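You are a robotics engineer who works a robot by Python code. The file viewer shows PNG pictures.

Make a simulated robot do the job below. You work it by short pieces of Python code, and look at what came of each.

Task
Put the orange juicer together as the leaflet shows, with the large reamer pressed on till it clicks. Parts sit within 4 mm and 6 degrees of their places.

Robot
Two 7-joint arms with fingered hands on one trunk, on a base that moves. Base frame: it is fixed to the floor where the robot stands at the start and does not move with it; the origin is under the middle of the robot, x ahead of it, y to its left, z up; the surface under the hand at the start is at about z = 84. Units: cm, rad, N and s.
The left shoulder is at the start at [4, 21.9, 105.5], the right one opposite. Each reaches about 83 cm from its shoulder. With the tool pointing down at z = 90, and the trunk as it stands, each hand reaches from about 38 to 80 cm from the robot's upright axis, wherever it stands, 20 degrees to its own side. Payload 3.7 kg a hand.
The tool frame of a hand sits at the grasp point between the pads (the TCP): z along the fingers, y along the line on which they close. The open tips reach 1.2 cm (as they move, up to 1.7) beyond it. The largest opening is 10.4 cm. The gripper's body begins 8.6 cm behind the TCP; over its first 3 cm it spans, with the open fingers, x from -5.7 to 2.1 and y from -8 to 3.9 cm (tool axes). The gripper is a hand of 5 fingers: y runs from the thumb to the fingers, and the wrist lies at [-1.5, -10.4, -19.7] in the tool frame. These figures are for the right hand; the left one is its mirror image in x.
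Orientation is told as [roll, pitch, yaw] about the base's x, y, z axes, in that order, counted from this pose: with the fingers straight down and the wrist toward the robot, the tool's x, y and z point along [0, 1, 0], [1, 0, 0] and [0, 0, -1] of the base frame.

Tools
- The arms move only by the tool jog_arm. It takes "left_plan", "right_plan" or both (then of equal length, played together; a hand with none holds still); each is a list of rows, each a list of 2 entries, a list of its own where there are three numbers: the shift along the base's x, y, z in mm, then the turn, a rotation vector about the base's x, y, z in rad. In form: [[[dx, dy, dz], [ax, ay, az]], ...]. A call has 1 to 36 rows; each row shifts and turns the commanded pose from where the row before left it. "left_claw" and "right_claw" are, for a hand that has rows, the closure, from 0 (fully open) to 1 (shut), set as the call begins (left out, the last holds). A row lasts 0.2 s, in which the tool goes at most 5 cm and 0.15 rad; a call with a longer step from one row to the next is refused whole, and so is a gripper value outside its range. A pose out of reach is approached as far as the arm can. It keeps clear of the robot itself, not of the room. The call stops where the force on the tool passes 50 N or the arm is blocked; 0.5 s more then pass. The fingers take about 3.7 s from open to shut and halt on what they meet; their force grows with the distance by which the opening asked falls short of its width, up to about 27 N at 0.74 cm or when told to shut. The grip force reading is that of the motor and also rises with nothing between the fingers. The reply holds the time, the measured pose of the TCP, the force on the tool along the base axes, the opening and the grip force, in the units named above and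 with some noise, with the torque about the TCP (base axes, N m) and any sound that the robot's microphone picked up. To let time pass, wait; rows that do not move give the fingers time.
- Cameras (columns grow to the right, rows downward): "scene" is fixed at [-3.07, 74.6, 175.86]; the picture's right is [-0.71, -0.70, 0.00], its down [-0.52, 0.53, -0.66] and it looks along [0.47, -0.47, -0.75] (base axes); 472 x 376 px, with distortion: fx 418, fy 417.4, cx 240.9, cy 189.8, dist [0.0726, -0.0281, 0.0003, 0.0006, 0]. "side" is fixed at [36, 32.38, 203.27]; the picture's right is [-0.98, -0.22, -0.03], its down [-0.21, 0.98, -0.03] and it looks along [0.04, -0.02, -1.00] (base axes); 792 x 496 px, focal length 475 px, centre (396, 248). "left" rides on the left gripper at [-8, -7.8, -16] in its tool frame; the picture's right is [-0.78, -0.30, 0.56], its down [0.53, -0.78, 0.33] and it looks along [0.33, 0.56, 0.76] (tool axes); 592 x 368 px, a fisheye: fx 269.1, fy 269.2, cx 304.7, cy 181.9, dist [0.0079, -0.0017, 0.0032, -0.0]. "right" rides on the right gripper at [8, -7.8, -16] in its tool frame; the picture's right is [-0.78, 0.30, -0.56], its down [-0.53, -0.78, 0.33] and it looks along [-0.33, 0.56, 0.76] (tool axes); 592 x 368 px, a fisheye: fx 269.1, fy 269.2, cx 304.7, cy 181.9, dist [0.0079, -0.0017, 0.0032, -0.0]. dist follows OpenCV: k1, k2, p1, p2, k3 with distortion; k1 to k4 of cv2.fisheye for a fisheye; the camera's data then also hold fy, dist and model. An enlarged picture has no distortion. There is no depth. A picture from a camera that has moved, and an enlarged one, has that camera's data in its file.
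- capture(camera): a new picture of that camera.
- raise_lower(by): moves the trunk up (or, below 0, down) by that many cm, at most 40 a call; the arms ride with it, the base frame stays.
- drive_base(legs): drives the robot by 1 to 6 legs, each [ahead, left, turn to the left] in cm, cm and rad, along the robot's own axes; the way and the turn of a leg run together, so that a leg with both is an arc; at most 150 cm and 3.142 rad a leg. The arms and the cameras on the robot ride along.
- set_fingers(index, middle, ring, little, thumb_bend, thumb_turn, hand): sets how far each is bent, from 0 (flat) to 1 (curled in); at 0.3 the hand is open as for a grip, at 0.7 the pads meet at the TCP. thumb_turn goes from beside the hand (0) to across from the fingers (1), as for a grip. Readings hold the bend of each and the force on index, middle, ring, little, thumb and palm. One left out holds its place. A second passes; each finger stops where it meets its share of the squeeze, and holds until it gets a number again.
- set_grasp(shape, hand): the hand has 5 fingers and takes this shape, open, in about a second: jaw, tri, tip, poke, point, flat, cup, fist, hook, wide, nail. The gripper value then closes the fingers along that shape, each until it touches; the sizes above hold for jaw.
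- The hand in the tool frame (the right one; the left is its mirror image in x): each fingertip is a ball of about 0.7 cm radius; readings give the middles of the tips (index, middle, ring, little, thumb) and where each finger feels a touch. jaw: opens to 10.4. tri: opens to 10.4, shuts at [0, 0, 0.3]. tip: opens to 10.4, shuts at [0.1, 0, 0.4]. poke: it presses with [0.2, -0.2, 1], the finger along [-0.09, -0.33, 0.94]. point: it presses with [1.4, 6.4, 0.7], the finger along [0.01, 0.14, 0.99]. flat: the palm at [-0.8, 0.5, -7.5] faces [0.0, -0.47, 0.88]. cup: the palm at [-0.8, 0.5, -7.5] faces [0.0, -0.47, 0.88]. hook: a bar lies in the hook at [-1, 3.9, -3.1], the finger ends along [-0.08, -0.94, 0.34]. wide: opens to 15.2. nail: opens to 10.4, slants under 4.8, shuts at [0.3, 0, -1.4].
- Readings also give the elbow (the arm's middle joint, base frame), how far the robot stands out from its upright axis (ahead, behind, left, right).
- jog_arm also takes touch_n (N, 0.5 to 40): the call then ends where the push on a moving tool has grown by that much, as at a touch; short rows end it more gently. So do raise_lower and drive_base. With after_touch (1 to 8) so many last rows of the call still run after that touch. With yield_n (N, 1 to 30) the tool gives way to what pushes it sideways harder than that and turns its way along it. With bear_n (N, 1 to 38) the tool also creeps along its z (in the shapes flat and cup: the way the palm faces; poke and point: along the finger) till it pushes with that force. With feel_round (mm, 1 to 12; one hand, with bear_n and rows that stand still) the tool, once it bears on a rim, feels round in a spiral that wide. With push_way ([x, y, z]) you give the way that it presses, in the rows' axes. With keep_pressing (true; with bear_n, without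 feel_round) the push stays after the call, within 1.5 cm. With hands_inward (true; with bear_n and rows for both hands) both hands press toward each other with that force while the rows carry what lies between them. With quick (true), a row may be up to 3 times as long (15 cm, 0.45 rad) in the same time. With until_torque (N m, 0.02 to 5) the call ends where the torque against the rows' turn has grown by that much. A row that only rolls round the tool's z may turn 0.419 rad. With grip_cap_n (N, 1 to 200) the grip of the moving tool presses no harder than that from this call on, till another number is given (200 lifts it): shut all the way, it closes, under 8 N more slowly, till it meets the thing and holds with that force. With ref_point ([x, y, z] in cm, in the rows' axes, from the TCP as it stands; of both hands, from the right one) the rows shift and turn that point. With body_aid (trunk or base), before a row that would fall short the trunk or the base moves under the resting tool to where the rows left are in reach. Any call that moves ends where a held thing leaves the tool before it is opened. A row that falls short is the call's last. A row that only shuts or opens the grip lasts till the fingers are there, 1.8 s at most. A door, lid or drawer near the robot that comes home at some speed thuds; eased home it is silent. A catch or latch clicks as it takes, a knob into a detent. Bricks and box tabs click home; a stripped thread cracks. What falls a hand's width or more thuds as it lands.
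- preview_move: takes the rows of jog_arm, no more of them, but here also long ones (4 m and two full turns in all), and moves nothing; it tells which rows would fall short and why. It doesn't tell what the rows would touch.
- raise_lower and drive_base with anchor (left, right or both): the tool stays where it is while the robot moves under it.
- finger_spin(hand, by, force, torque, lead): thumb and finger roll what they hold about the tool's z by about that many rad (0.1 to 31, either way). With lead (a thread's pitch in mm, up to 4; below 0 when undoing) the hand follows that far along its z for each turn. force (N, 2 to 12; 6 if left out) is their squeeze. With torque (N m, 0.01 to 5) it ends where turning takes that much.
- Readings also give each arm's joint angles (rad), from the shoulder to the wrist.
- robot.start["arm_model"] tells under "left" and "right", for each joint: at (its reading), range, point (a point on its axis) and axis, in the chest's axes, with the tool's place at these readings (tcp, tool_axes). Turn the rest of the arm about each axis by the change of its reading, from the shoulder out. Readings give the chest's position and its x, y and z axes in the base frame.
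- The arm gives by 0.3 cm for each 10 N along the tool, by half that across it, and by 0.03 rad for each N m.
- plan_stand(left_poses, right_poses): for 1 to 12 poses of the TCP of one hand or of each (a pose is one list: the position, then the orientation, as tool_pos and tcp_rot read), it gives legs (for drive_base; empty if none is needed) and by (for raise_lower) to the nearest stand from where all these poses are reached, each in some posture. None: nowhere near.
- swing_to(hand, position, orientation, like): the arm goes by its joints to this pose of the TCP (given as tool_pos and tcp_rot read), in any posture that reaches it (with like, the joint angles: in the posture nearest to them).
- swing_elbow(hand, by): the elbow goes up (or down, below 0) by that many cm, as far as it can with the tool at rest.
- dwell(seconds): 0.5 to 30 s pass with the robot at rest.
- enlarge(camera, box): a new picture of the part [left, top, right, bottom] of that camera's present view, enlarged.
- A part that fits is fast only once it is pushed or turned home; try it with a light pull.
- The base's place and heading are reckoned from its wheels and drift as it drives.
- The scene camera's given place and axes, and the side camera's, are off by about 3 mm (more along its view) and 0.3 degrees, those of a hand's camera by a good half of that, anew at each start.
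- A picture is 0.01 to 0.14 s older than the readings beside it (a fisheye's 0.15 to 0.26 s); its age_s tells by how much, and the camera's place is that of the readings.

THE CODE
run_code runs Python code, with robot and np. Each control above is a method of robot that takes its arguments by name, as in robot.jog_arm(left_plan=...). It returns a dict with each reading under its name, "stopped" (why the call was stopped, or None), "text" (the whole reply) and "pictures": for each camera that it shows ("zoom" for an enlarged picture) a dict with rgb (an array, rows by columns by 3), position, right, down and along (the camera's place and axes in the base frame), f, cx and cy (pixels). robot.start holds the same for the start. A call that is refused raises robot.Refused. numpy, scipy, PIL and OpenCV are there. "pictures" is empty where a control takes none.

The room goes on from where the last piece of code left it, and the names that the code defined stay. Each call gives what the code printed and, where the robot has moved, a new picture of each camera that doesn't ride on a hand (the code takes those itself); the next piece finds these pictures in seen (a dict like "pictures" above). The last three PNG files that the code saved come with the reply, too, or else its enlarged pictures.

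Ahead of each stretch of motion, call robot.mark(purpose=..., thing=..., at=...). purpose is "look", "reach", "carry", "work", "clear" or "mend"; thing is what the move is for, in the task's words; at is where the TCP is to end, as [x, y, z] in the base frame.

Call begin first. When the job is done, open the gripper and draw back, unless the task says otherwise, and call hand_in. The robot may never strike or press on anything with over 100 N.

Request:
begin()

```text
The code runs in /workdir/runs/start0.
time_s: 0.0
left_tool_pos: [19.19, 22.26, 126.77]
left_tcp_rot: [-0.002, -0.002, 0.0]
left_contact_force: [-0.2, -0.5, 0.0]
left_torque: [0.01, -0.01, 0.0]
left_grip_width: 10.35
left_finger_force: 0.0
left_shape: jaw
left_bend: [0.3, 0.3, 0.3, 0.3, 0.3, 0.97]
left_finger forces: [0.0, 0.1, 0.0, 0.0, 0.0, 0.0]
left_fingertips: [[-0.59, 5.85, 0.33], [1.09, 5.88, 0.41], [2.8, 5.98, 0.03], [4.28, 5.66, -2.0], [0.01, -5.92, 0.15]]
left_joint angles: [0.459, 2.426, 0.759, 1.791, 2.496, -1.709, 0.717]
left_elbow: [-5.52, 41.8, 128.28]
right_tool_pos: [29.04, 4.34, 124.08]
right_tcp_rot: [-0.002, -0.002, -0.001]
right_contact_force: [-0.1, 0.5, -0.5]
right_torque: [-0.01, 0.01, -0.02]
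right_grip_width: 10.38
right_finger_force: 0.0
right_shape: jaw
right_bend: [0.3, 0.3, 0.3, 0.3, 0.3, 0.97]
right_finger forces: [0.1, 0.1, 0.0, 0.0, 0.0, 0.1]
right_fingertips: [[0.65, 5.78, 0.28], [-1.17, 5.94, 0.38], [-2.86, 5.92, 0.0], [-4.27, 5.69, -1.9], [0.03, -5.94, 0.23]]
right_joint angles: [2.475, 0.105, -1.168, 1.478, 1.812, -2.011, 1.48]
right_elbow: [22.8, -23.45, 130.89]
trunk travel left (down, up): [-29.2, 17.9]
robot x, y, heading: [0.04, -0.04, -0.003]
stands out: [36.7, 40.3, 49.8, 30.1]
chest position: [-0.03, 0.08, 105.56]
chest axes: [[1.0, 0.0, 0.0007], [0.0, 1.0, -0.0013], [-0.0007, 0.0013, 1.0]]
at 0 s; pictures: scene, side
```

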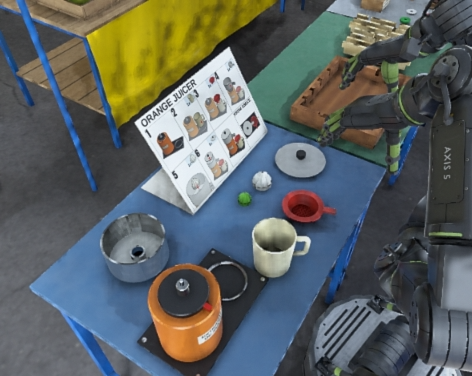

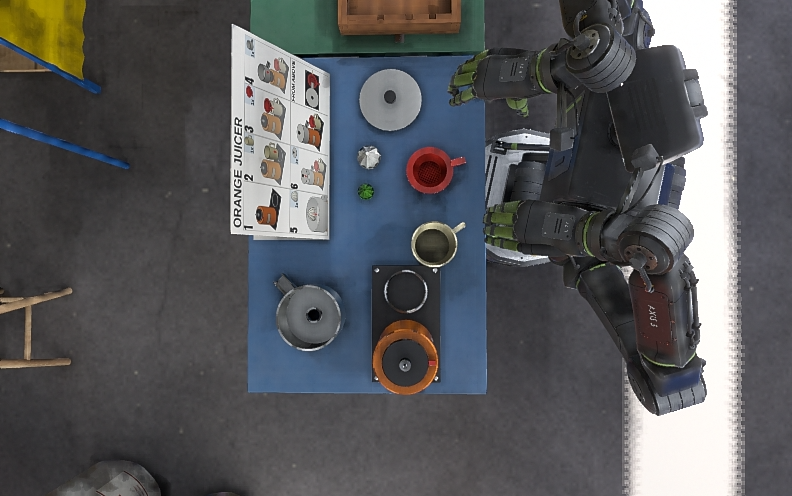

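```python
from PIL import Image
import cv2
def sv(p,name,scale=1):
    im=Image.fromarray(p['rgb'])
    if scale!=1: im=im.resize((int(im.width*scale),int(im.height*scale)),Image.LANCZOS)
    im.save(name)
r=robot.enlarge(camera='scene',box=[125,40,275,220]); print(r['text']); z=r['pictures']['zoom']; print(z['rgb'].shape,{k:v for k,v in z.items() if k!='rgb'}); sv(z,'a.png')
r=robot.enlarge(camera='side',box=[220,15,340,245]); z=r['pictures']['zoom']; print(z['rgb'].shape); Image.fromarray(np.rot90(z['rgb'],-1)).save('b.png')
print(robot.start.keys())
print({k:v for k,v in robot.start['pictures']['side'].items() if k!='rgb'})
print({k:v for k,v in robot.start['pictures']['scene'].items() if k!='rgb'})
```

```text
2.10 times; it has an f, cx and cy of its own
(376, 472, 3) {'position': array([ -3.07,  74.6 , 175.86]), 'right': array([-0.712 , -0.7022,  0.    ]), 'down': array([-0.5246,  0.5319, -0.6647]), 'along': array([ 0.4667, -0.4732, -0.7471]), 'f': 879.4, 'cx': 321.3, 'cy': 312.8, 'age_s': 0.095}
(496, 792, 3)
dict_keys(['stopped', 'text', 'time_s', 'left_tool_pos', 'left_tcp_rot', 'left_contact_force', 'left_torque', 'left_grip_width', 'left_finger_force', 'left_shape', 'left_bend', 'left_finger forces', 'left_fingertips', 'left_joint angles', 'left_elbow', 'right_tool_pos', 'right_tcp_rot', 'right_contact_force', 'right_torque', 'right_grip_width', 'right_finger_force', 'right_shape', 'right_bend', 'right_finger forces', 'right_fingertips', 'right_joint angles', 'right_elbow', 'trunk travel left (down, up)', 'robot x, y, heading', 'stands out', 'chest position', 'chest axes', 'pictures', 'arm_model'])
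{'position': array([ 36.  ,  32.38, 203.27]), 'right': array([-0.976 , -0.2157, -0.0312]), 'down': array([-0.2149,  0.9762, -0.0291]), 'along': array([ 0.0367, -0.0217, -0.9991]), 'f': 475.0, 'cx': 396.0, 'cy': 248.0, 'age_s': 0.118}
{'position': array([ -3.07,  74.6 , 175.86]), 'right': array([-0.712 , -0.7022,  0.    ]), 'down': array([-0.5246,  0.5319, -0.6647]), 'along': array([ 0.4667, -0.4732, -0.7471]), 'f': 418.0, 'cx': 240.9, 'cy': 189.8, 'fy': 417.4, 'dist': array([ 0.0726, -0.0281,  0.0003,  0.0006,  0.    ]), 'model': 'radial', 'age_s': 0.095}
at 0 s; pictures: a.png, b.png
```

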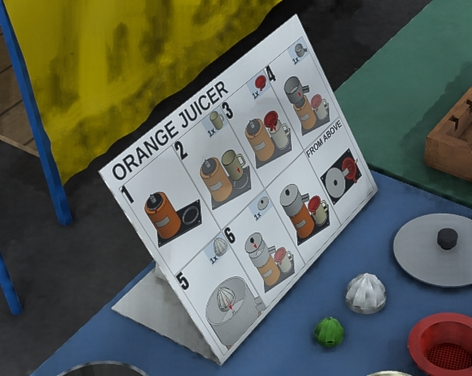

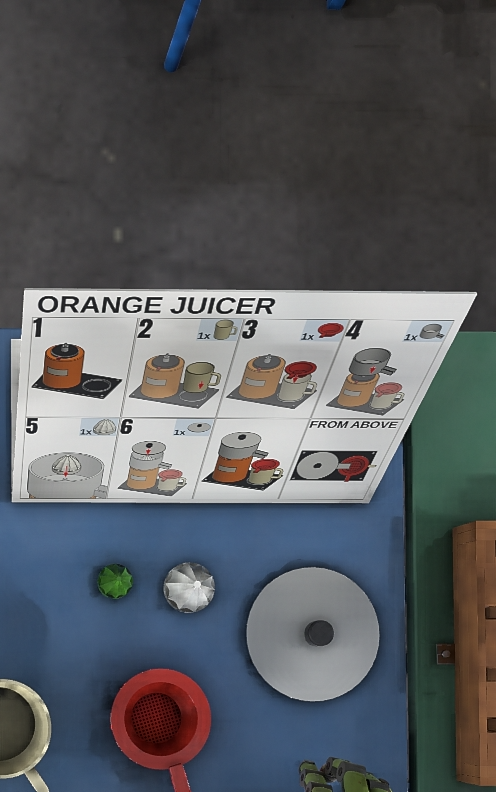

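```python
def zs(cam,box,name,rot=0,scale=1):
    r=robot.enlarge(camera=cam,box=box); z=r['pictures']['zoom']
    im=Image.fromarray(np.rot90(z['rgb'],rot))
    if scale!=1: im=im.resize((int(im.width*scale),int(im.height*scale)),Image.LANCZOS)
    if name: im.save(name)
    return z
ims=[]
def panel(box):
    z=zs('side',box,None)
    return np.rot90(z['rgb'],-1)
# each zoom is 132 x 83 px at 6x
a=panel([215,160,347,243]); b=panel([215,100,347,183]); c=panel([215,35,347,118])
for n,i in zip('abc',(a,b,c)):
    Image.fromarray(i[80:720]).resize((992,1280),Image.LANCZOS).save(n+'.png')
```

```text
at 0 s; pictures: a.png, b.png, c.png
```

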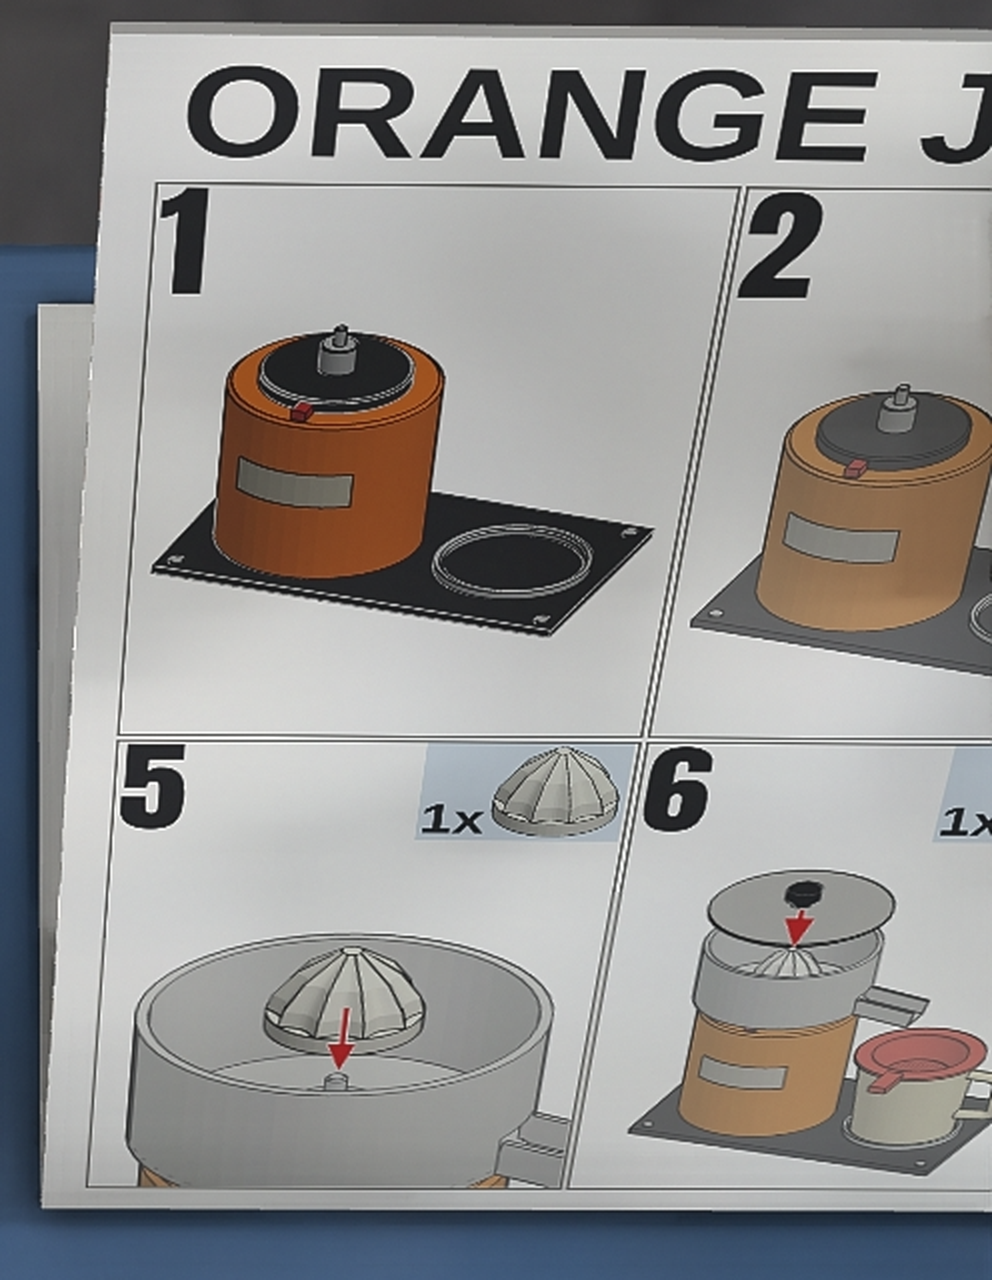

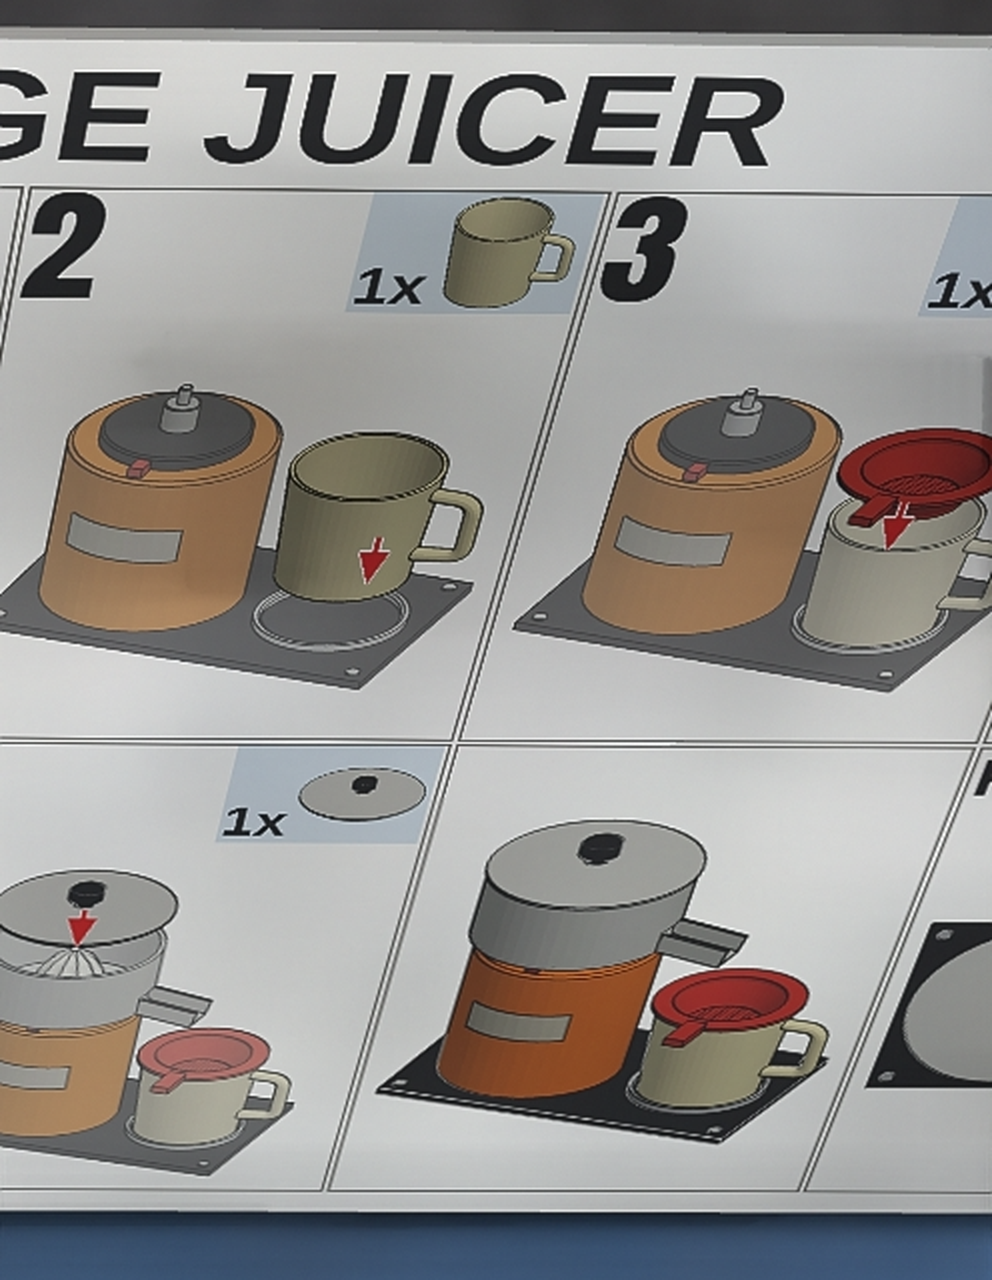

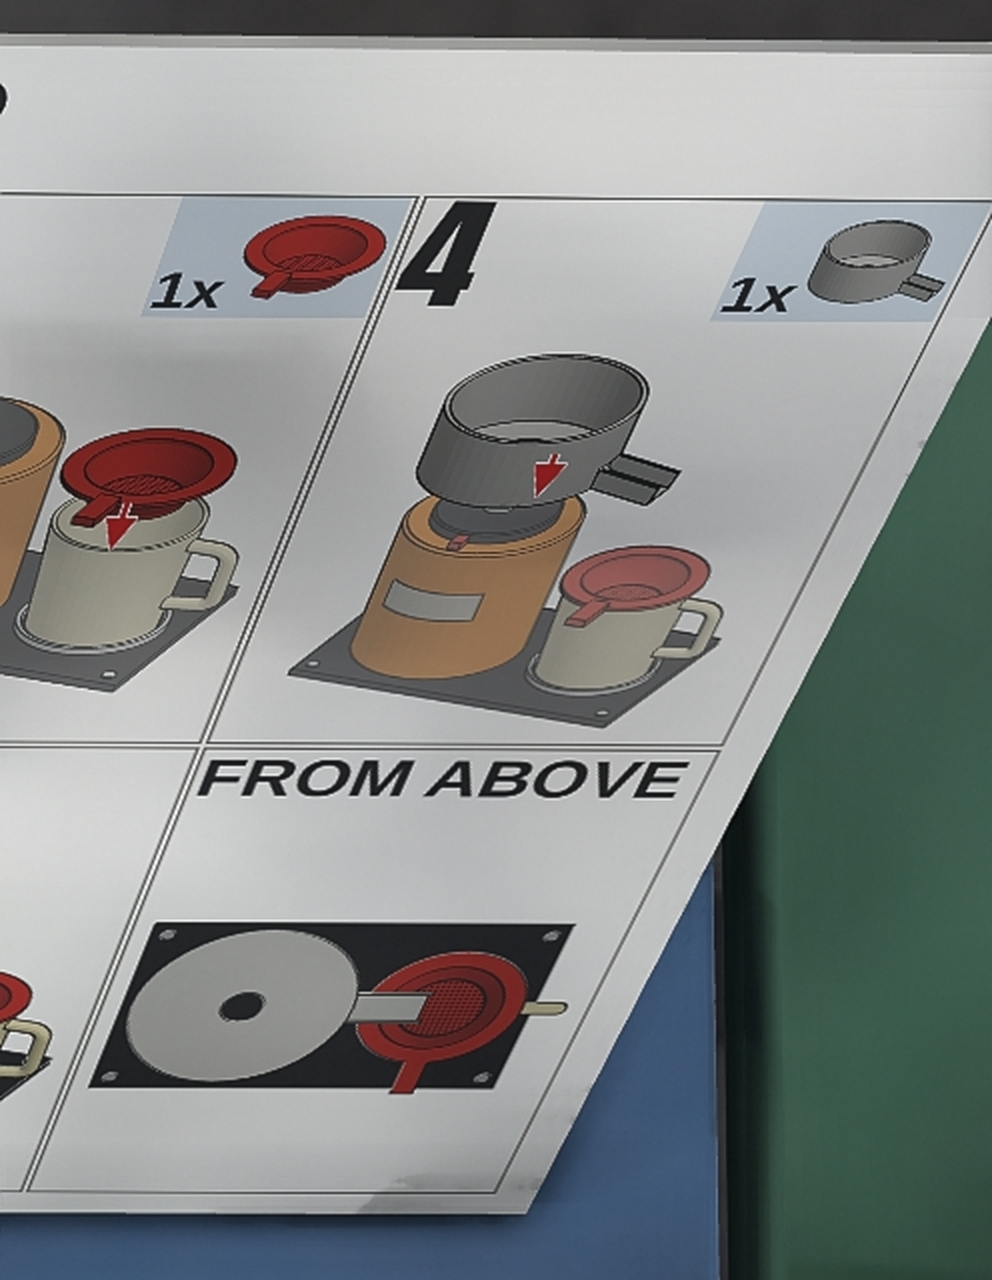

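```python
Z={}
def both(name,sb,cb):
    a=zs('side',sb,None); b=zs('scene',cb,None)
    Z[name]=(a,b)
    A=a['rgb']; B=np.array(Image.fromarray(b['rgb']).resize((623,496),Image.LANCZOS))
    Image.fromarray(np.hstack([A,B])).save(name+'.png')
def sbox(u,v,w=132): return [u-w/2,v-w*496/792/2,u+w/2,v+w*496/792/2]
def cbox(u,v,w=80): return [u-w/2,v-w*376/472/2,u+w/2,v+w*376/472/2]
both('bowl',sbox(308,314,150),cbox(135,247,100))
both('motor',sbox(406,352,150),cbox(187,312,140))
both('jug',sbox(430,255,140),cbox(275,248,90))
```

```text
at 0 s; pictures: bowl.png, motor.png, jug.png
```

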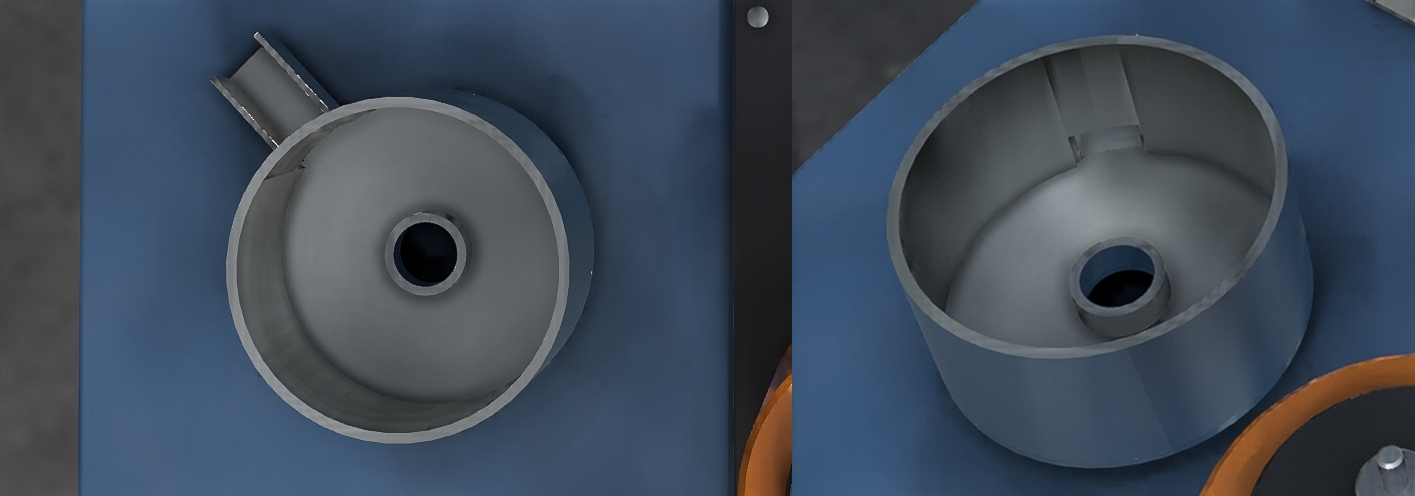

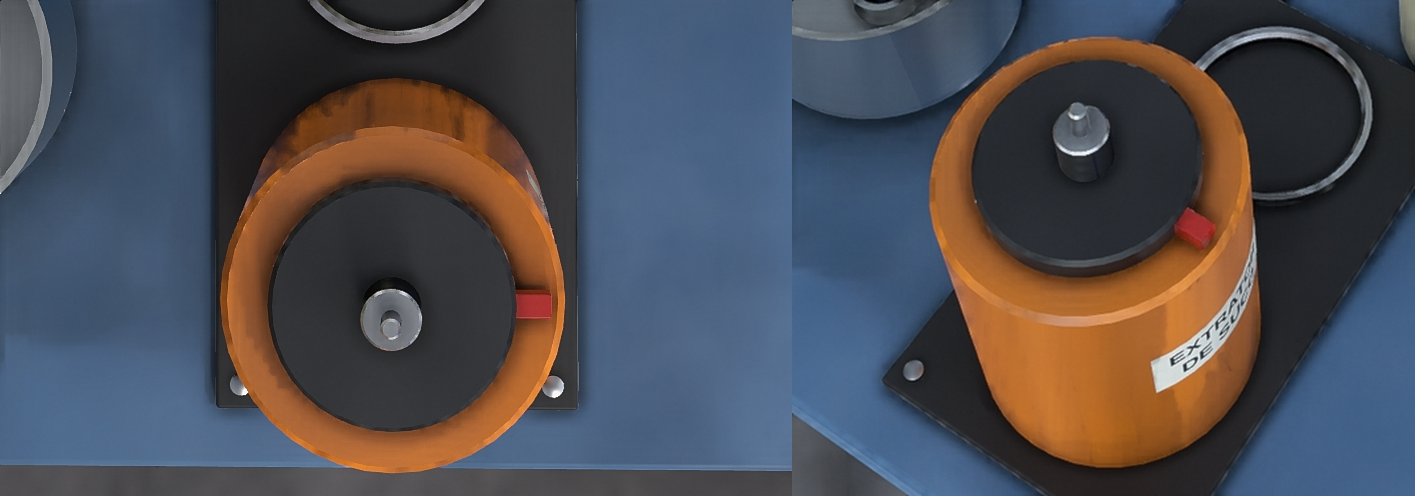

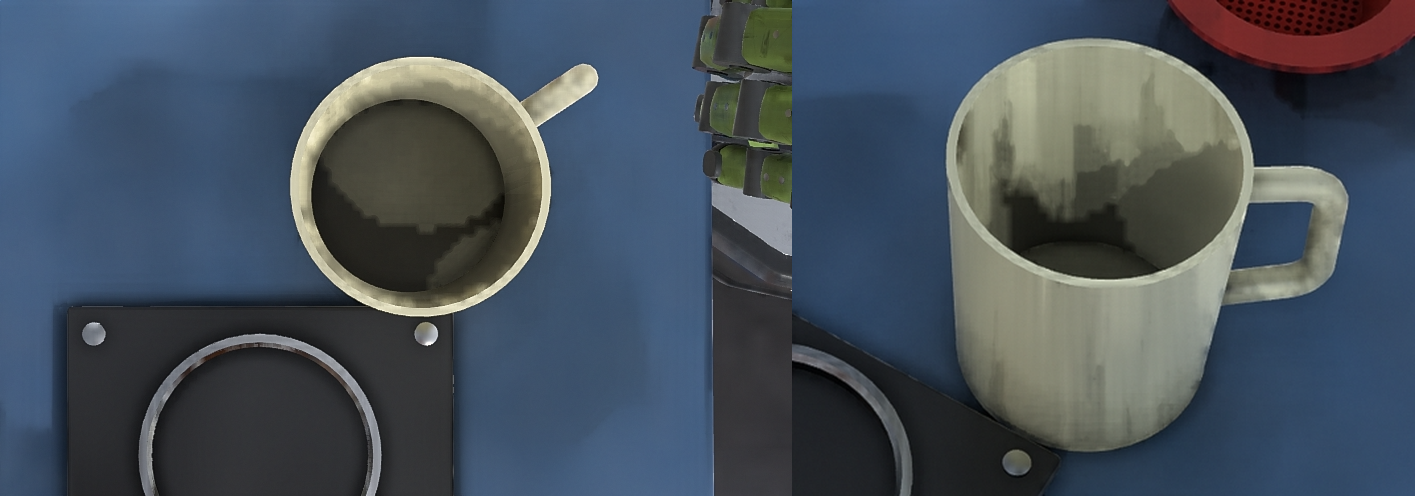

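```python
both('strainer',sbox(432,170),cbox(306,206))
both('reamer',sbox(368,172),cbox(255,188))
both('lid',sbox(391,100),cbox(300,160))
```

```text
at 0 s; pictures: strainer.png, reamer.png, lid.png
```

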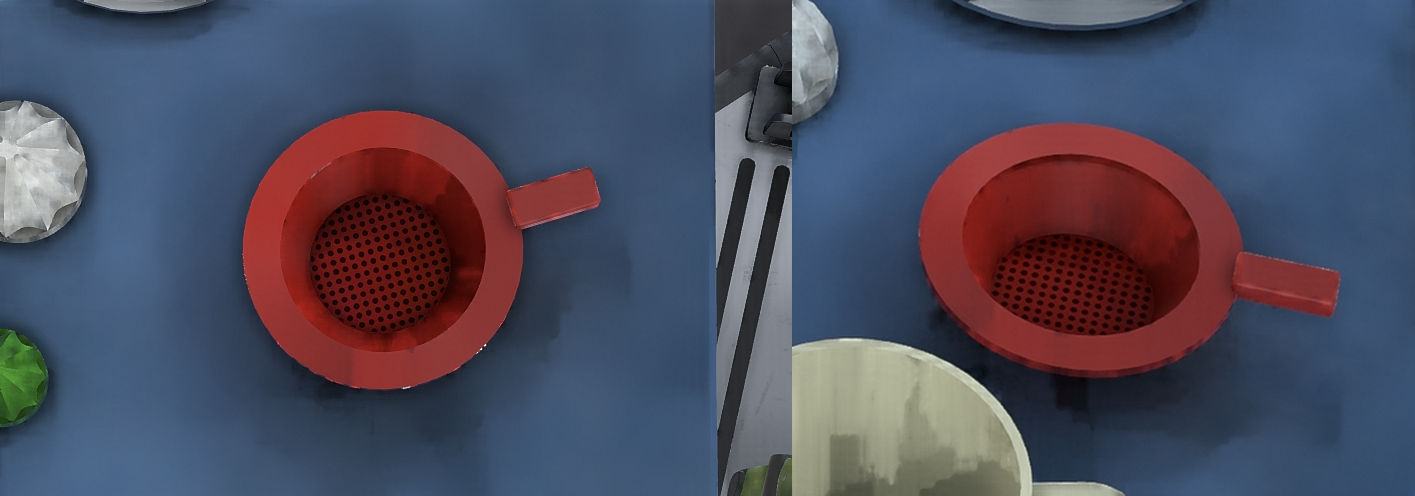

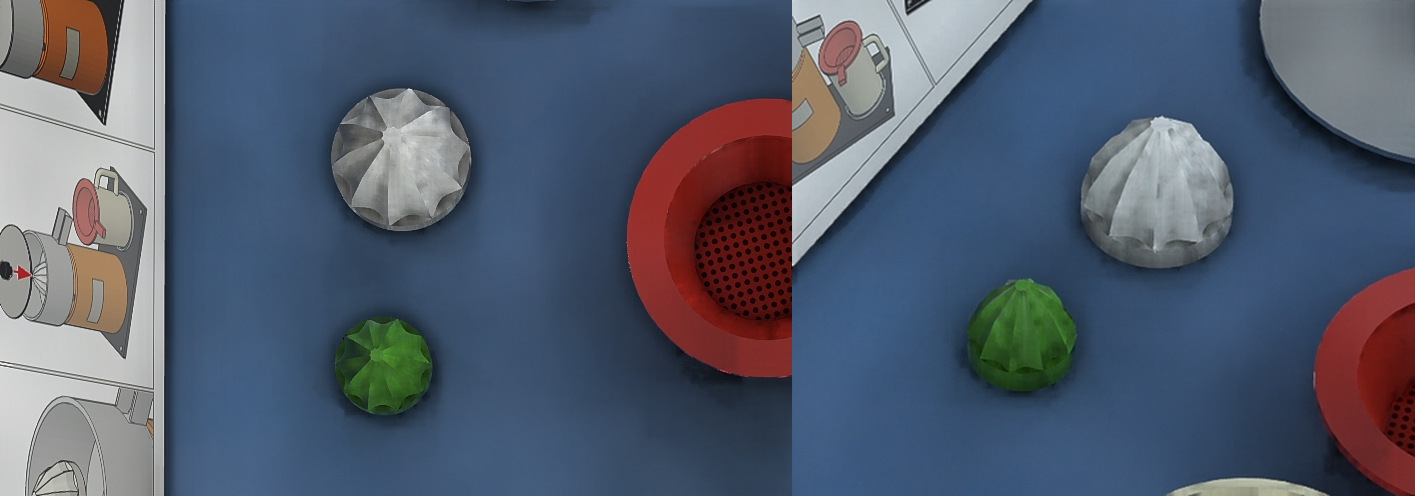

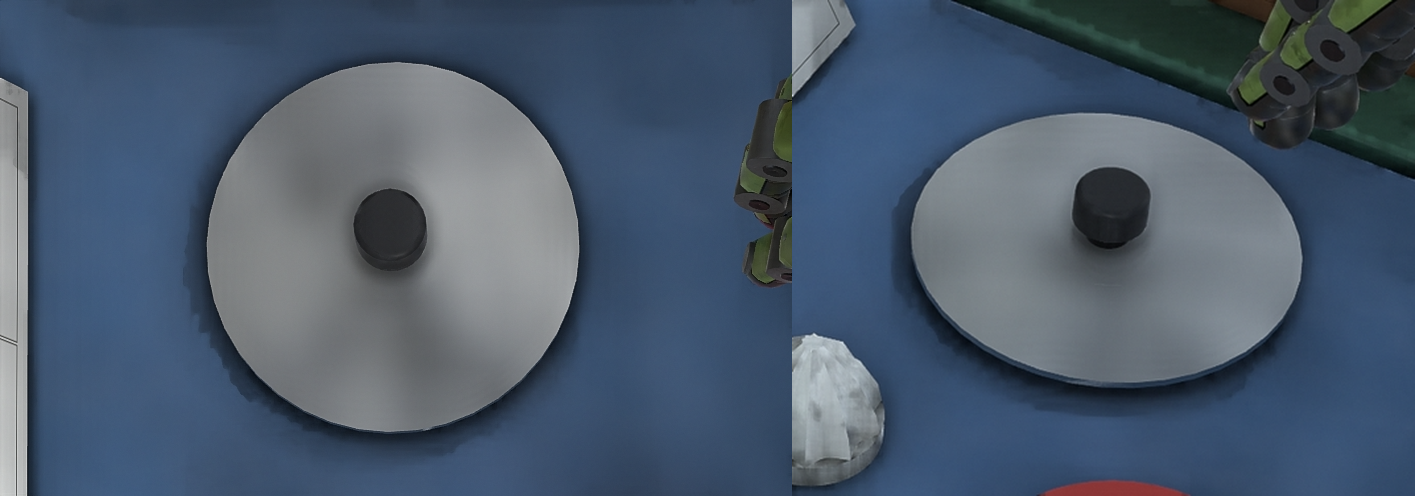

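```python
np.set_printoptions(precision=2,suppress=True,linewidth=150)
def ray(p,u,v):
    f=p['f']; fy=p.get('fy',f)
    if 'dist' in p:
        K=np.array([[f,0,p['cx']],[0,fy,p['cy']],[0,0,1.]])
        pt=np.array([[[u,v]]],float)
        if len(p['dist'])==4: x,y=cv2.fisheye.undistortPoints(pt,K,np.array(p['dist'],float))[0,0]
        else: x,y=cv2.undistortPoints(pt,K,np.array(p['dist'],float))[0,0]
    else: x,y=(u-p['cx'])/f,(v-p['cy'])/fy
    d=np.array(p['along'])+x*np.array(p['right'])+y*np.array(p['down'])
    return np.array(p['position'],float),d/np.linalg.norm(d)
def proj(p,P):
    P=np.atleast_2d(np.array(P,float))-np.array(p['position'])
    C=np.stack([P@np.array(p['right']),P@np.array(p['down']),P@np.array(p['along'])],1)
    f=p['f']; fy=p.get('fy',f)
    if 'dist' in p:
        K=np.array([[f,0,p['cx']],[0,fy,p['cy']],[0,0,1.]])
        if len(p['dist'])==4: return cv2.fisheye.projectPoints(C[None],np.zeros(3),np.zeros(3),K,np.array(p['dist'],float))[0][0]
        return cv2.projectPoints(C,np.zeros(3),np.zeros(3),K,np.array(p['dist'],float))[0][:,0]
    return np.stack([p['cx']+f*C[:,0]/C[:,2],p['cy']+fy*C[:,1]/C[:,2]],1)
def atz(p,u,v,z):
    o,d=ray(p,u,v); return o+d*(z-o[2])/d[2]
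def tri(obs):
    A=np.zeros((3,3));b=np.zeros(3);R=[]
    for p,u,v in obs:
        o,d=ray(p,u,v);M=np.eye(3)-np.outer(d,d);A+=M;b+=M@o;R.append((o,M))
    X=np.linalg.solve(A,b)
    return X,[round(float(np.linalg.norm(M@(X-o))),2) for o,M in R]
def T(name,s,c):
    a,b=Z[name]; k=376/496
    return tri([(a,s[0],s[1]),(b,(c[0]-792+.5)*k-.5,(c[1]+.5)*k-.5)])
print('screw jugside near',T('jug',(426,333),(1016,462)))
print('screw motor far',T('motor',(241,385),(913,370)))
print('shaft top',T('motor',(391,328),(1076,110)))
print('boss top',T('motor',(391,319),(1081,129)))
print('red tab',T('motor',(534,306),(1195,225)))
print('reamer top',T('reamer',(393,137),(1160,123)))
print('green top',T('reamer',(377,355),(1023,284)))
print('knob top',T('lid',(390,222),(1112,190)))
print('strainer tab end',T('strainer',(593,168),(1339,272)),T('strainer',(601,204),(1334,307)))
print('jug rim centre',T('jug',(420.5,186),(1100,162)))
print('bowl rim centre',T('bowl',(397.5,270),(1087,196)))
print('bowl tube centre',T('bowl',(425.5,253.5),(1117,276)))
```

```text
screw jugside near (array([29.79, 33.27, 83.64]), [0.31, 0.31])
screw motor far (array([38.31, 62.82, 83.82]), [0.32, 0.32])
shaft top (array([ 32.73,  53.92, 105.37]), [0.32, 0.32])
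boss top (array([ 32.73,  53.91, 103.73]), [0.29, 0.29])
red tab (array([ 27.09,  52.68, 100.99]), [0.27, 0.27])
reamer top (array([52.38,  8.9 , 87.44]), [0.35, 0.35])
green top (array([51.19, 17.61, 86.21]), [0.3, 0.3])
knob top (array([50.23, -6.62, 86.29]), [0.38, 0.38])
strainer tab end (array([28.87,  4.48, 86.61]), [0.36, 0.36]) (array([28.18,  5.78, 86.4 ]), [0.3, 0.3])
jug rim centre (array([31.83, 27.42, 94.2 ]), [0.29, 0.29])
bowl rim centre (array([56.95, 50.81, 91.53]), [0.31, 0.31])
bowl tube centre (array([56.89, 50.7 , 85.84]), [0.32, 0.32])
at 0 s; pictures: none, as the robot has not moved
```

```python
L0=robot.capture(camera='left')['pictures']['left']; R0=robot.capture(camera='right')['pictures']['right']
sv(L0,'a.png',2); sv(R0,'b.png',2)
print({k:v for k,v in L0.items() if k!='rgb'})
print(robot.start['arm_model'])
z=zs('side',[430,0,792,300],'c.png',scale=1.6)
```

```text
{'position': array([ 11.45,  14.33, 142.71]), 'right': array([-0.29, -0.78, -0.56]), 'down': array([-0.78,  0.53, -0.33]), 'along': array([ 0.56,  0.33, -0.76]), 'f': 269.1, 'cx': 304.7, 'cy': 181.9, 'fy': 269.2, 'dist': array([ 0.01, -0.  ,  0.  , -0.  ]), 'model': 'fisheye', 'age_s': 0.247}
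{'left': {'at': [0.45832, 2.42653, 0.75887, 1.79141, 2.49582, -1.70938, 0.71681], 'range': [[-1.15192, 2.96706], [-0.40143, 2.56563], [-2.56563, 2.56563], [0.03491, 2.51327], [-2.86234, 2.86234], [-2.00713, 2.00713], [-3.00197, 3.00197]], 'point': [[4.07, 14.92, 0.08], [4.07, 21.78, 0.08], [0.9, 28.01, 6.54], [-5.61, 41.51, 23.04], [-1.25, 36.46, 29.92], [8.98, 23.49, 41.05], [12.29, 23.5, 36.65]], 'axis': [[0.0, -1.0, -0.0013], [0.8971, -0.0006, 0.4419], [0.3336, -0.6548, -0.6782], [0.8275, 0.548, -0.1221], [-0.5136, 0.6511, -0.5587], [-0.5245, -0.7537, -0.3961], [-0.6016, -0.0012, 0.7988]], 'slides': [False, False, False, False, False, False, False], 'tcp': [19.42, 22.02, 21.32], 'tool_axes': [[-0.0004, 1.0, 0.0012], [1.0, 0.0004, -0.0003], [-0.0003, 0.0012, -1.0]]}, 'right': {'at': [2.47453, 0.10472, -1.16728, 1.47847, 1.81148, -2.0101, 1.48056], 'range': [[-1.15192, 2.96706], [-0.40143, 2.56563], [-2.56563, 2.56563], [0.03491, 2.51327], [-2.86234, 2.86234], [-2.00713, 2.00713], [-3.00197, 3.00197]], 'point': [[4.07, -15.2, 0.04], [4.07, -22.05, 0.03], [9.93, -23.06, 7.46], [23.11, -23.57, 25.43], [22.59, -15.51, 30.59], [18.79, 2.42, 38.36], [22.1, 2.43, 33.96]], 'axis': [[0.0, -1.0, -0.0013], [0.7852, 0.0008, -0.6193], [0.6159, -0.1056, 0.7807], [-0.7476, -0.3912, 0.5368], [-0.1909, 0.9006, 0.3904], [0.796, -0.0907, 0.5984], [0.601, 0.0016, -0.7992]], 'slides': [False, False, False, False, False, False, False], 'tcp': [29.22, 3.96, 18.63], 'tool_axes': [[-0.0005, 1.0, 0.0017], [1.0, 0.0005, -0.001], [-0.001, 0.0017, -1.0]]}}
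at 0 s; pictures: a.png, b.png, c.png
```

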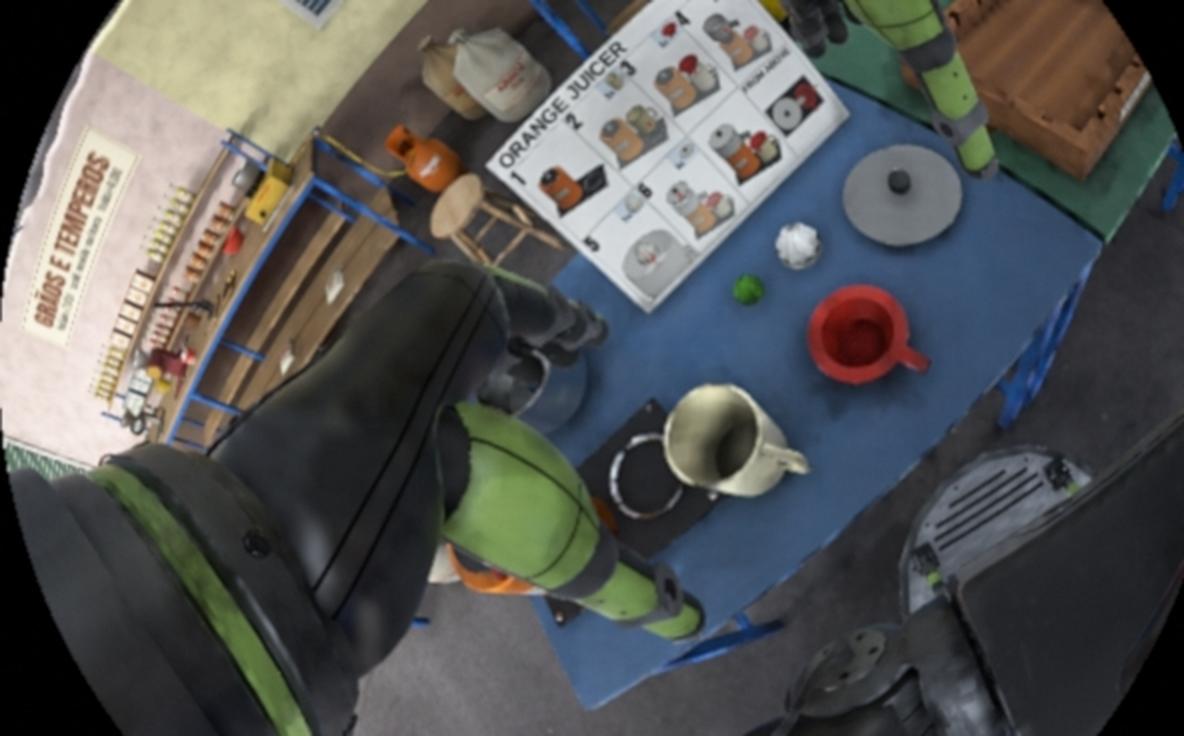

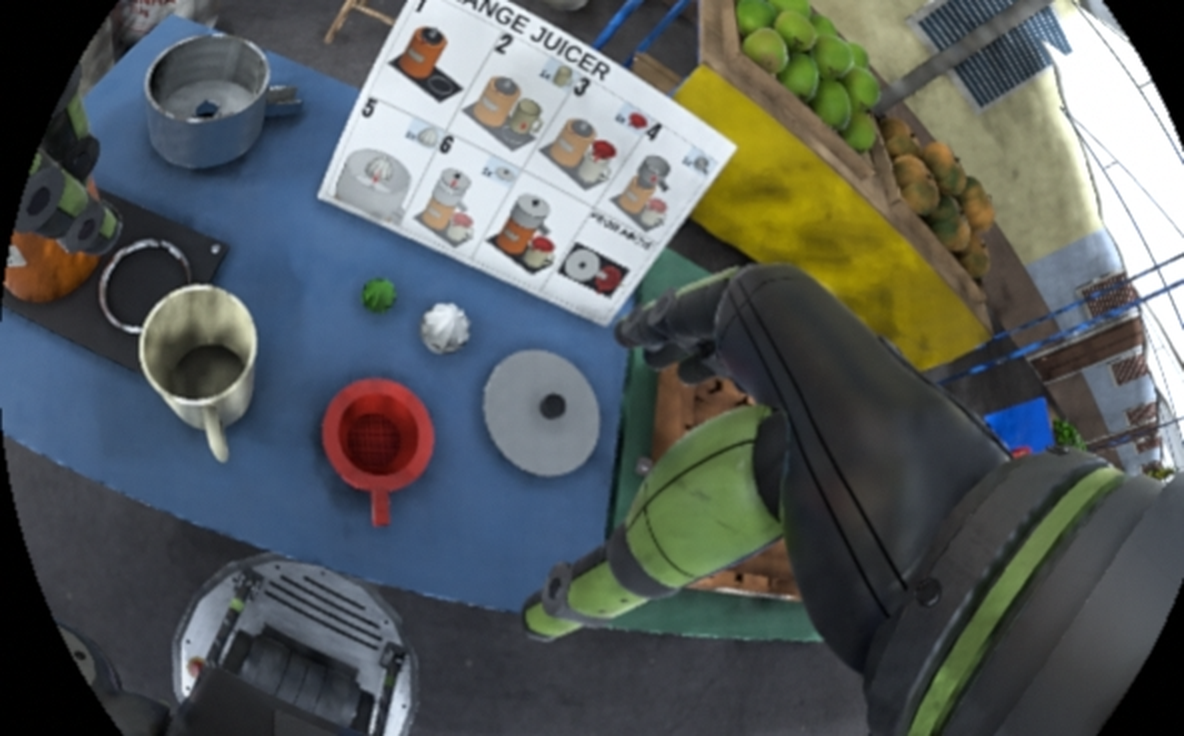

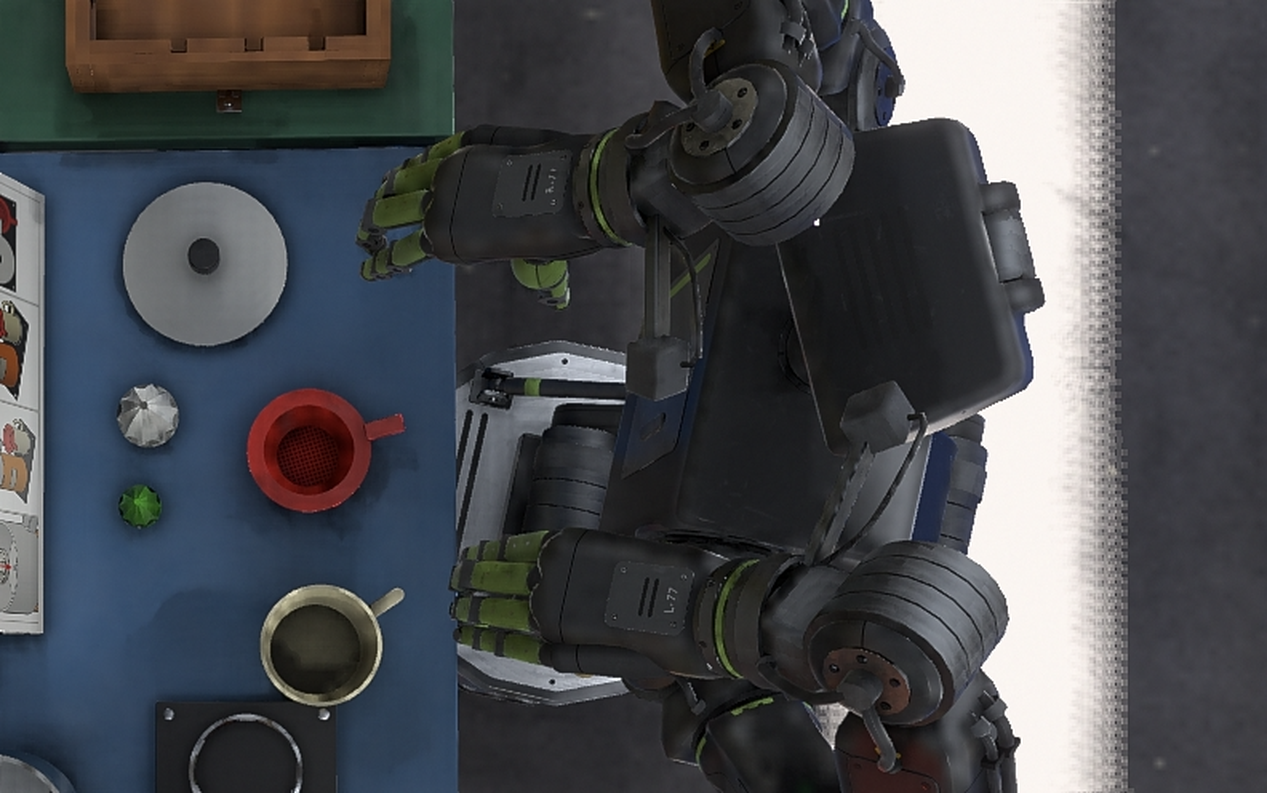

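```python
from PIL import ImageDraw
CAM={'side':robot.start['pictures']['side'],'scene':robot.start['pictures']['scene'],'left':L0,'right':R0}
def zoomat(cam,P,mag=6,base=None):
    p=base if base is not None else CAM[cam]
    u,v=proj(p,P)[0]; H,W=p['rgb'].shape[:2]
    w,h=W/mag,H/mag
    if not(0<u<W and 0<v<H): return None
    u=min(max(u,w/2),W-w/2); v=min(max(v,h/2),H-h/2)
    return robot.enlarge(camera=cam,box=[u-w/2,v-h/2,u+w/2,v+h/2])['pictures']['zoom']
sd=CAM['side']
feat={'screwA':atz(sd,376.5,270,83.7),'screwB':np.array([29.79,33.27,83.64]),'screwC':atz(sd,435.5,378,83.7),'screwD':np.array([38.31,62.82,83.82]),'knob':np.array([50.23,-6.62,86.29]),'reamer':np.array([52.38,8.9,87.44]),'green':np.array([51.19,17.61,86.21]),'tab':np.array([28.18,5.78,86.4]),
 'leafTL':tri([(sd,230,234),(CAM['scene'],134,122)])[0],'leafTR':tri([(sd,232,24),(CAM['scene'],230,47)])[0]}
print(feat)
FZ={}
for n,P in feat.items():
    for c in CAM: FZ[n,c]=zoomat(c,P)
def montage(names,fn,S=100,k=3):
    M=Image.new('RGB',(4*S*k,len(names)*S*k))
    for i,n in enumerate(names):
        for j,c in enumerate(CAM):
            z=FZ[n,c]
            if z is None: continue
            u,v=proj(z,feat[n])[0]; u0,v0=int(u)-S//2,int(v)-S//2
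            OFF[n,c]=(u0,v0,j*S*k,i*S*k,k)
            M.paste(Image.fromarray(z['rgb']).crop((u0,v0,u0+S,v0+S)).resize((S*k,S*k),Image.BICUBIC),(j*S*k,i*S*k))
    M.save(fn)
OFF={}
N=list(feat)
montage(N[:4],'a.png');montage(N[4:7],'b.png');montage(N[7:],'c.png')
```

```text
{'screwA': array([44.  , 36.25, 83.7 ]), 'screwB': array([29.79, 33.27, 83.64]), 'screwC': array([23.77, 59.33, 83.7 ]), 'screwD': array([38.31, 62.82, 83.82]), 'knob': array([50.23, -6.62, 86.29]), 'reamer': array([52.38,  8.9 , 87.44]), 'green': array([51.19, 17.61, 86.21]), 'tab': array([28.18,  5.78, 86.4 ]), 'leafTL': array([ 72.68,  34.95, 109.48]), 'leafTR': array([ 82.03,  -7.04, 108.92])}
at 0 s; pictures: a.png, b.png, c.png
```

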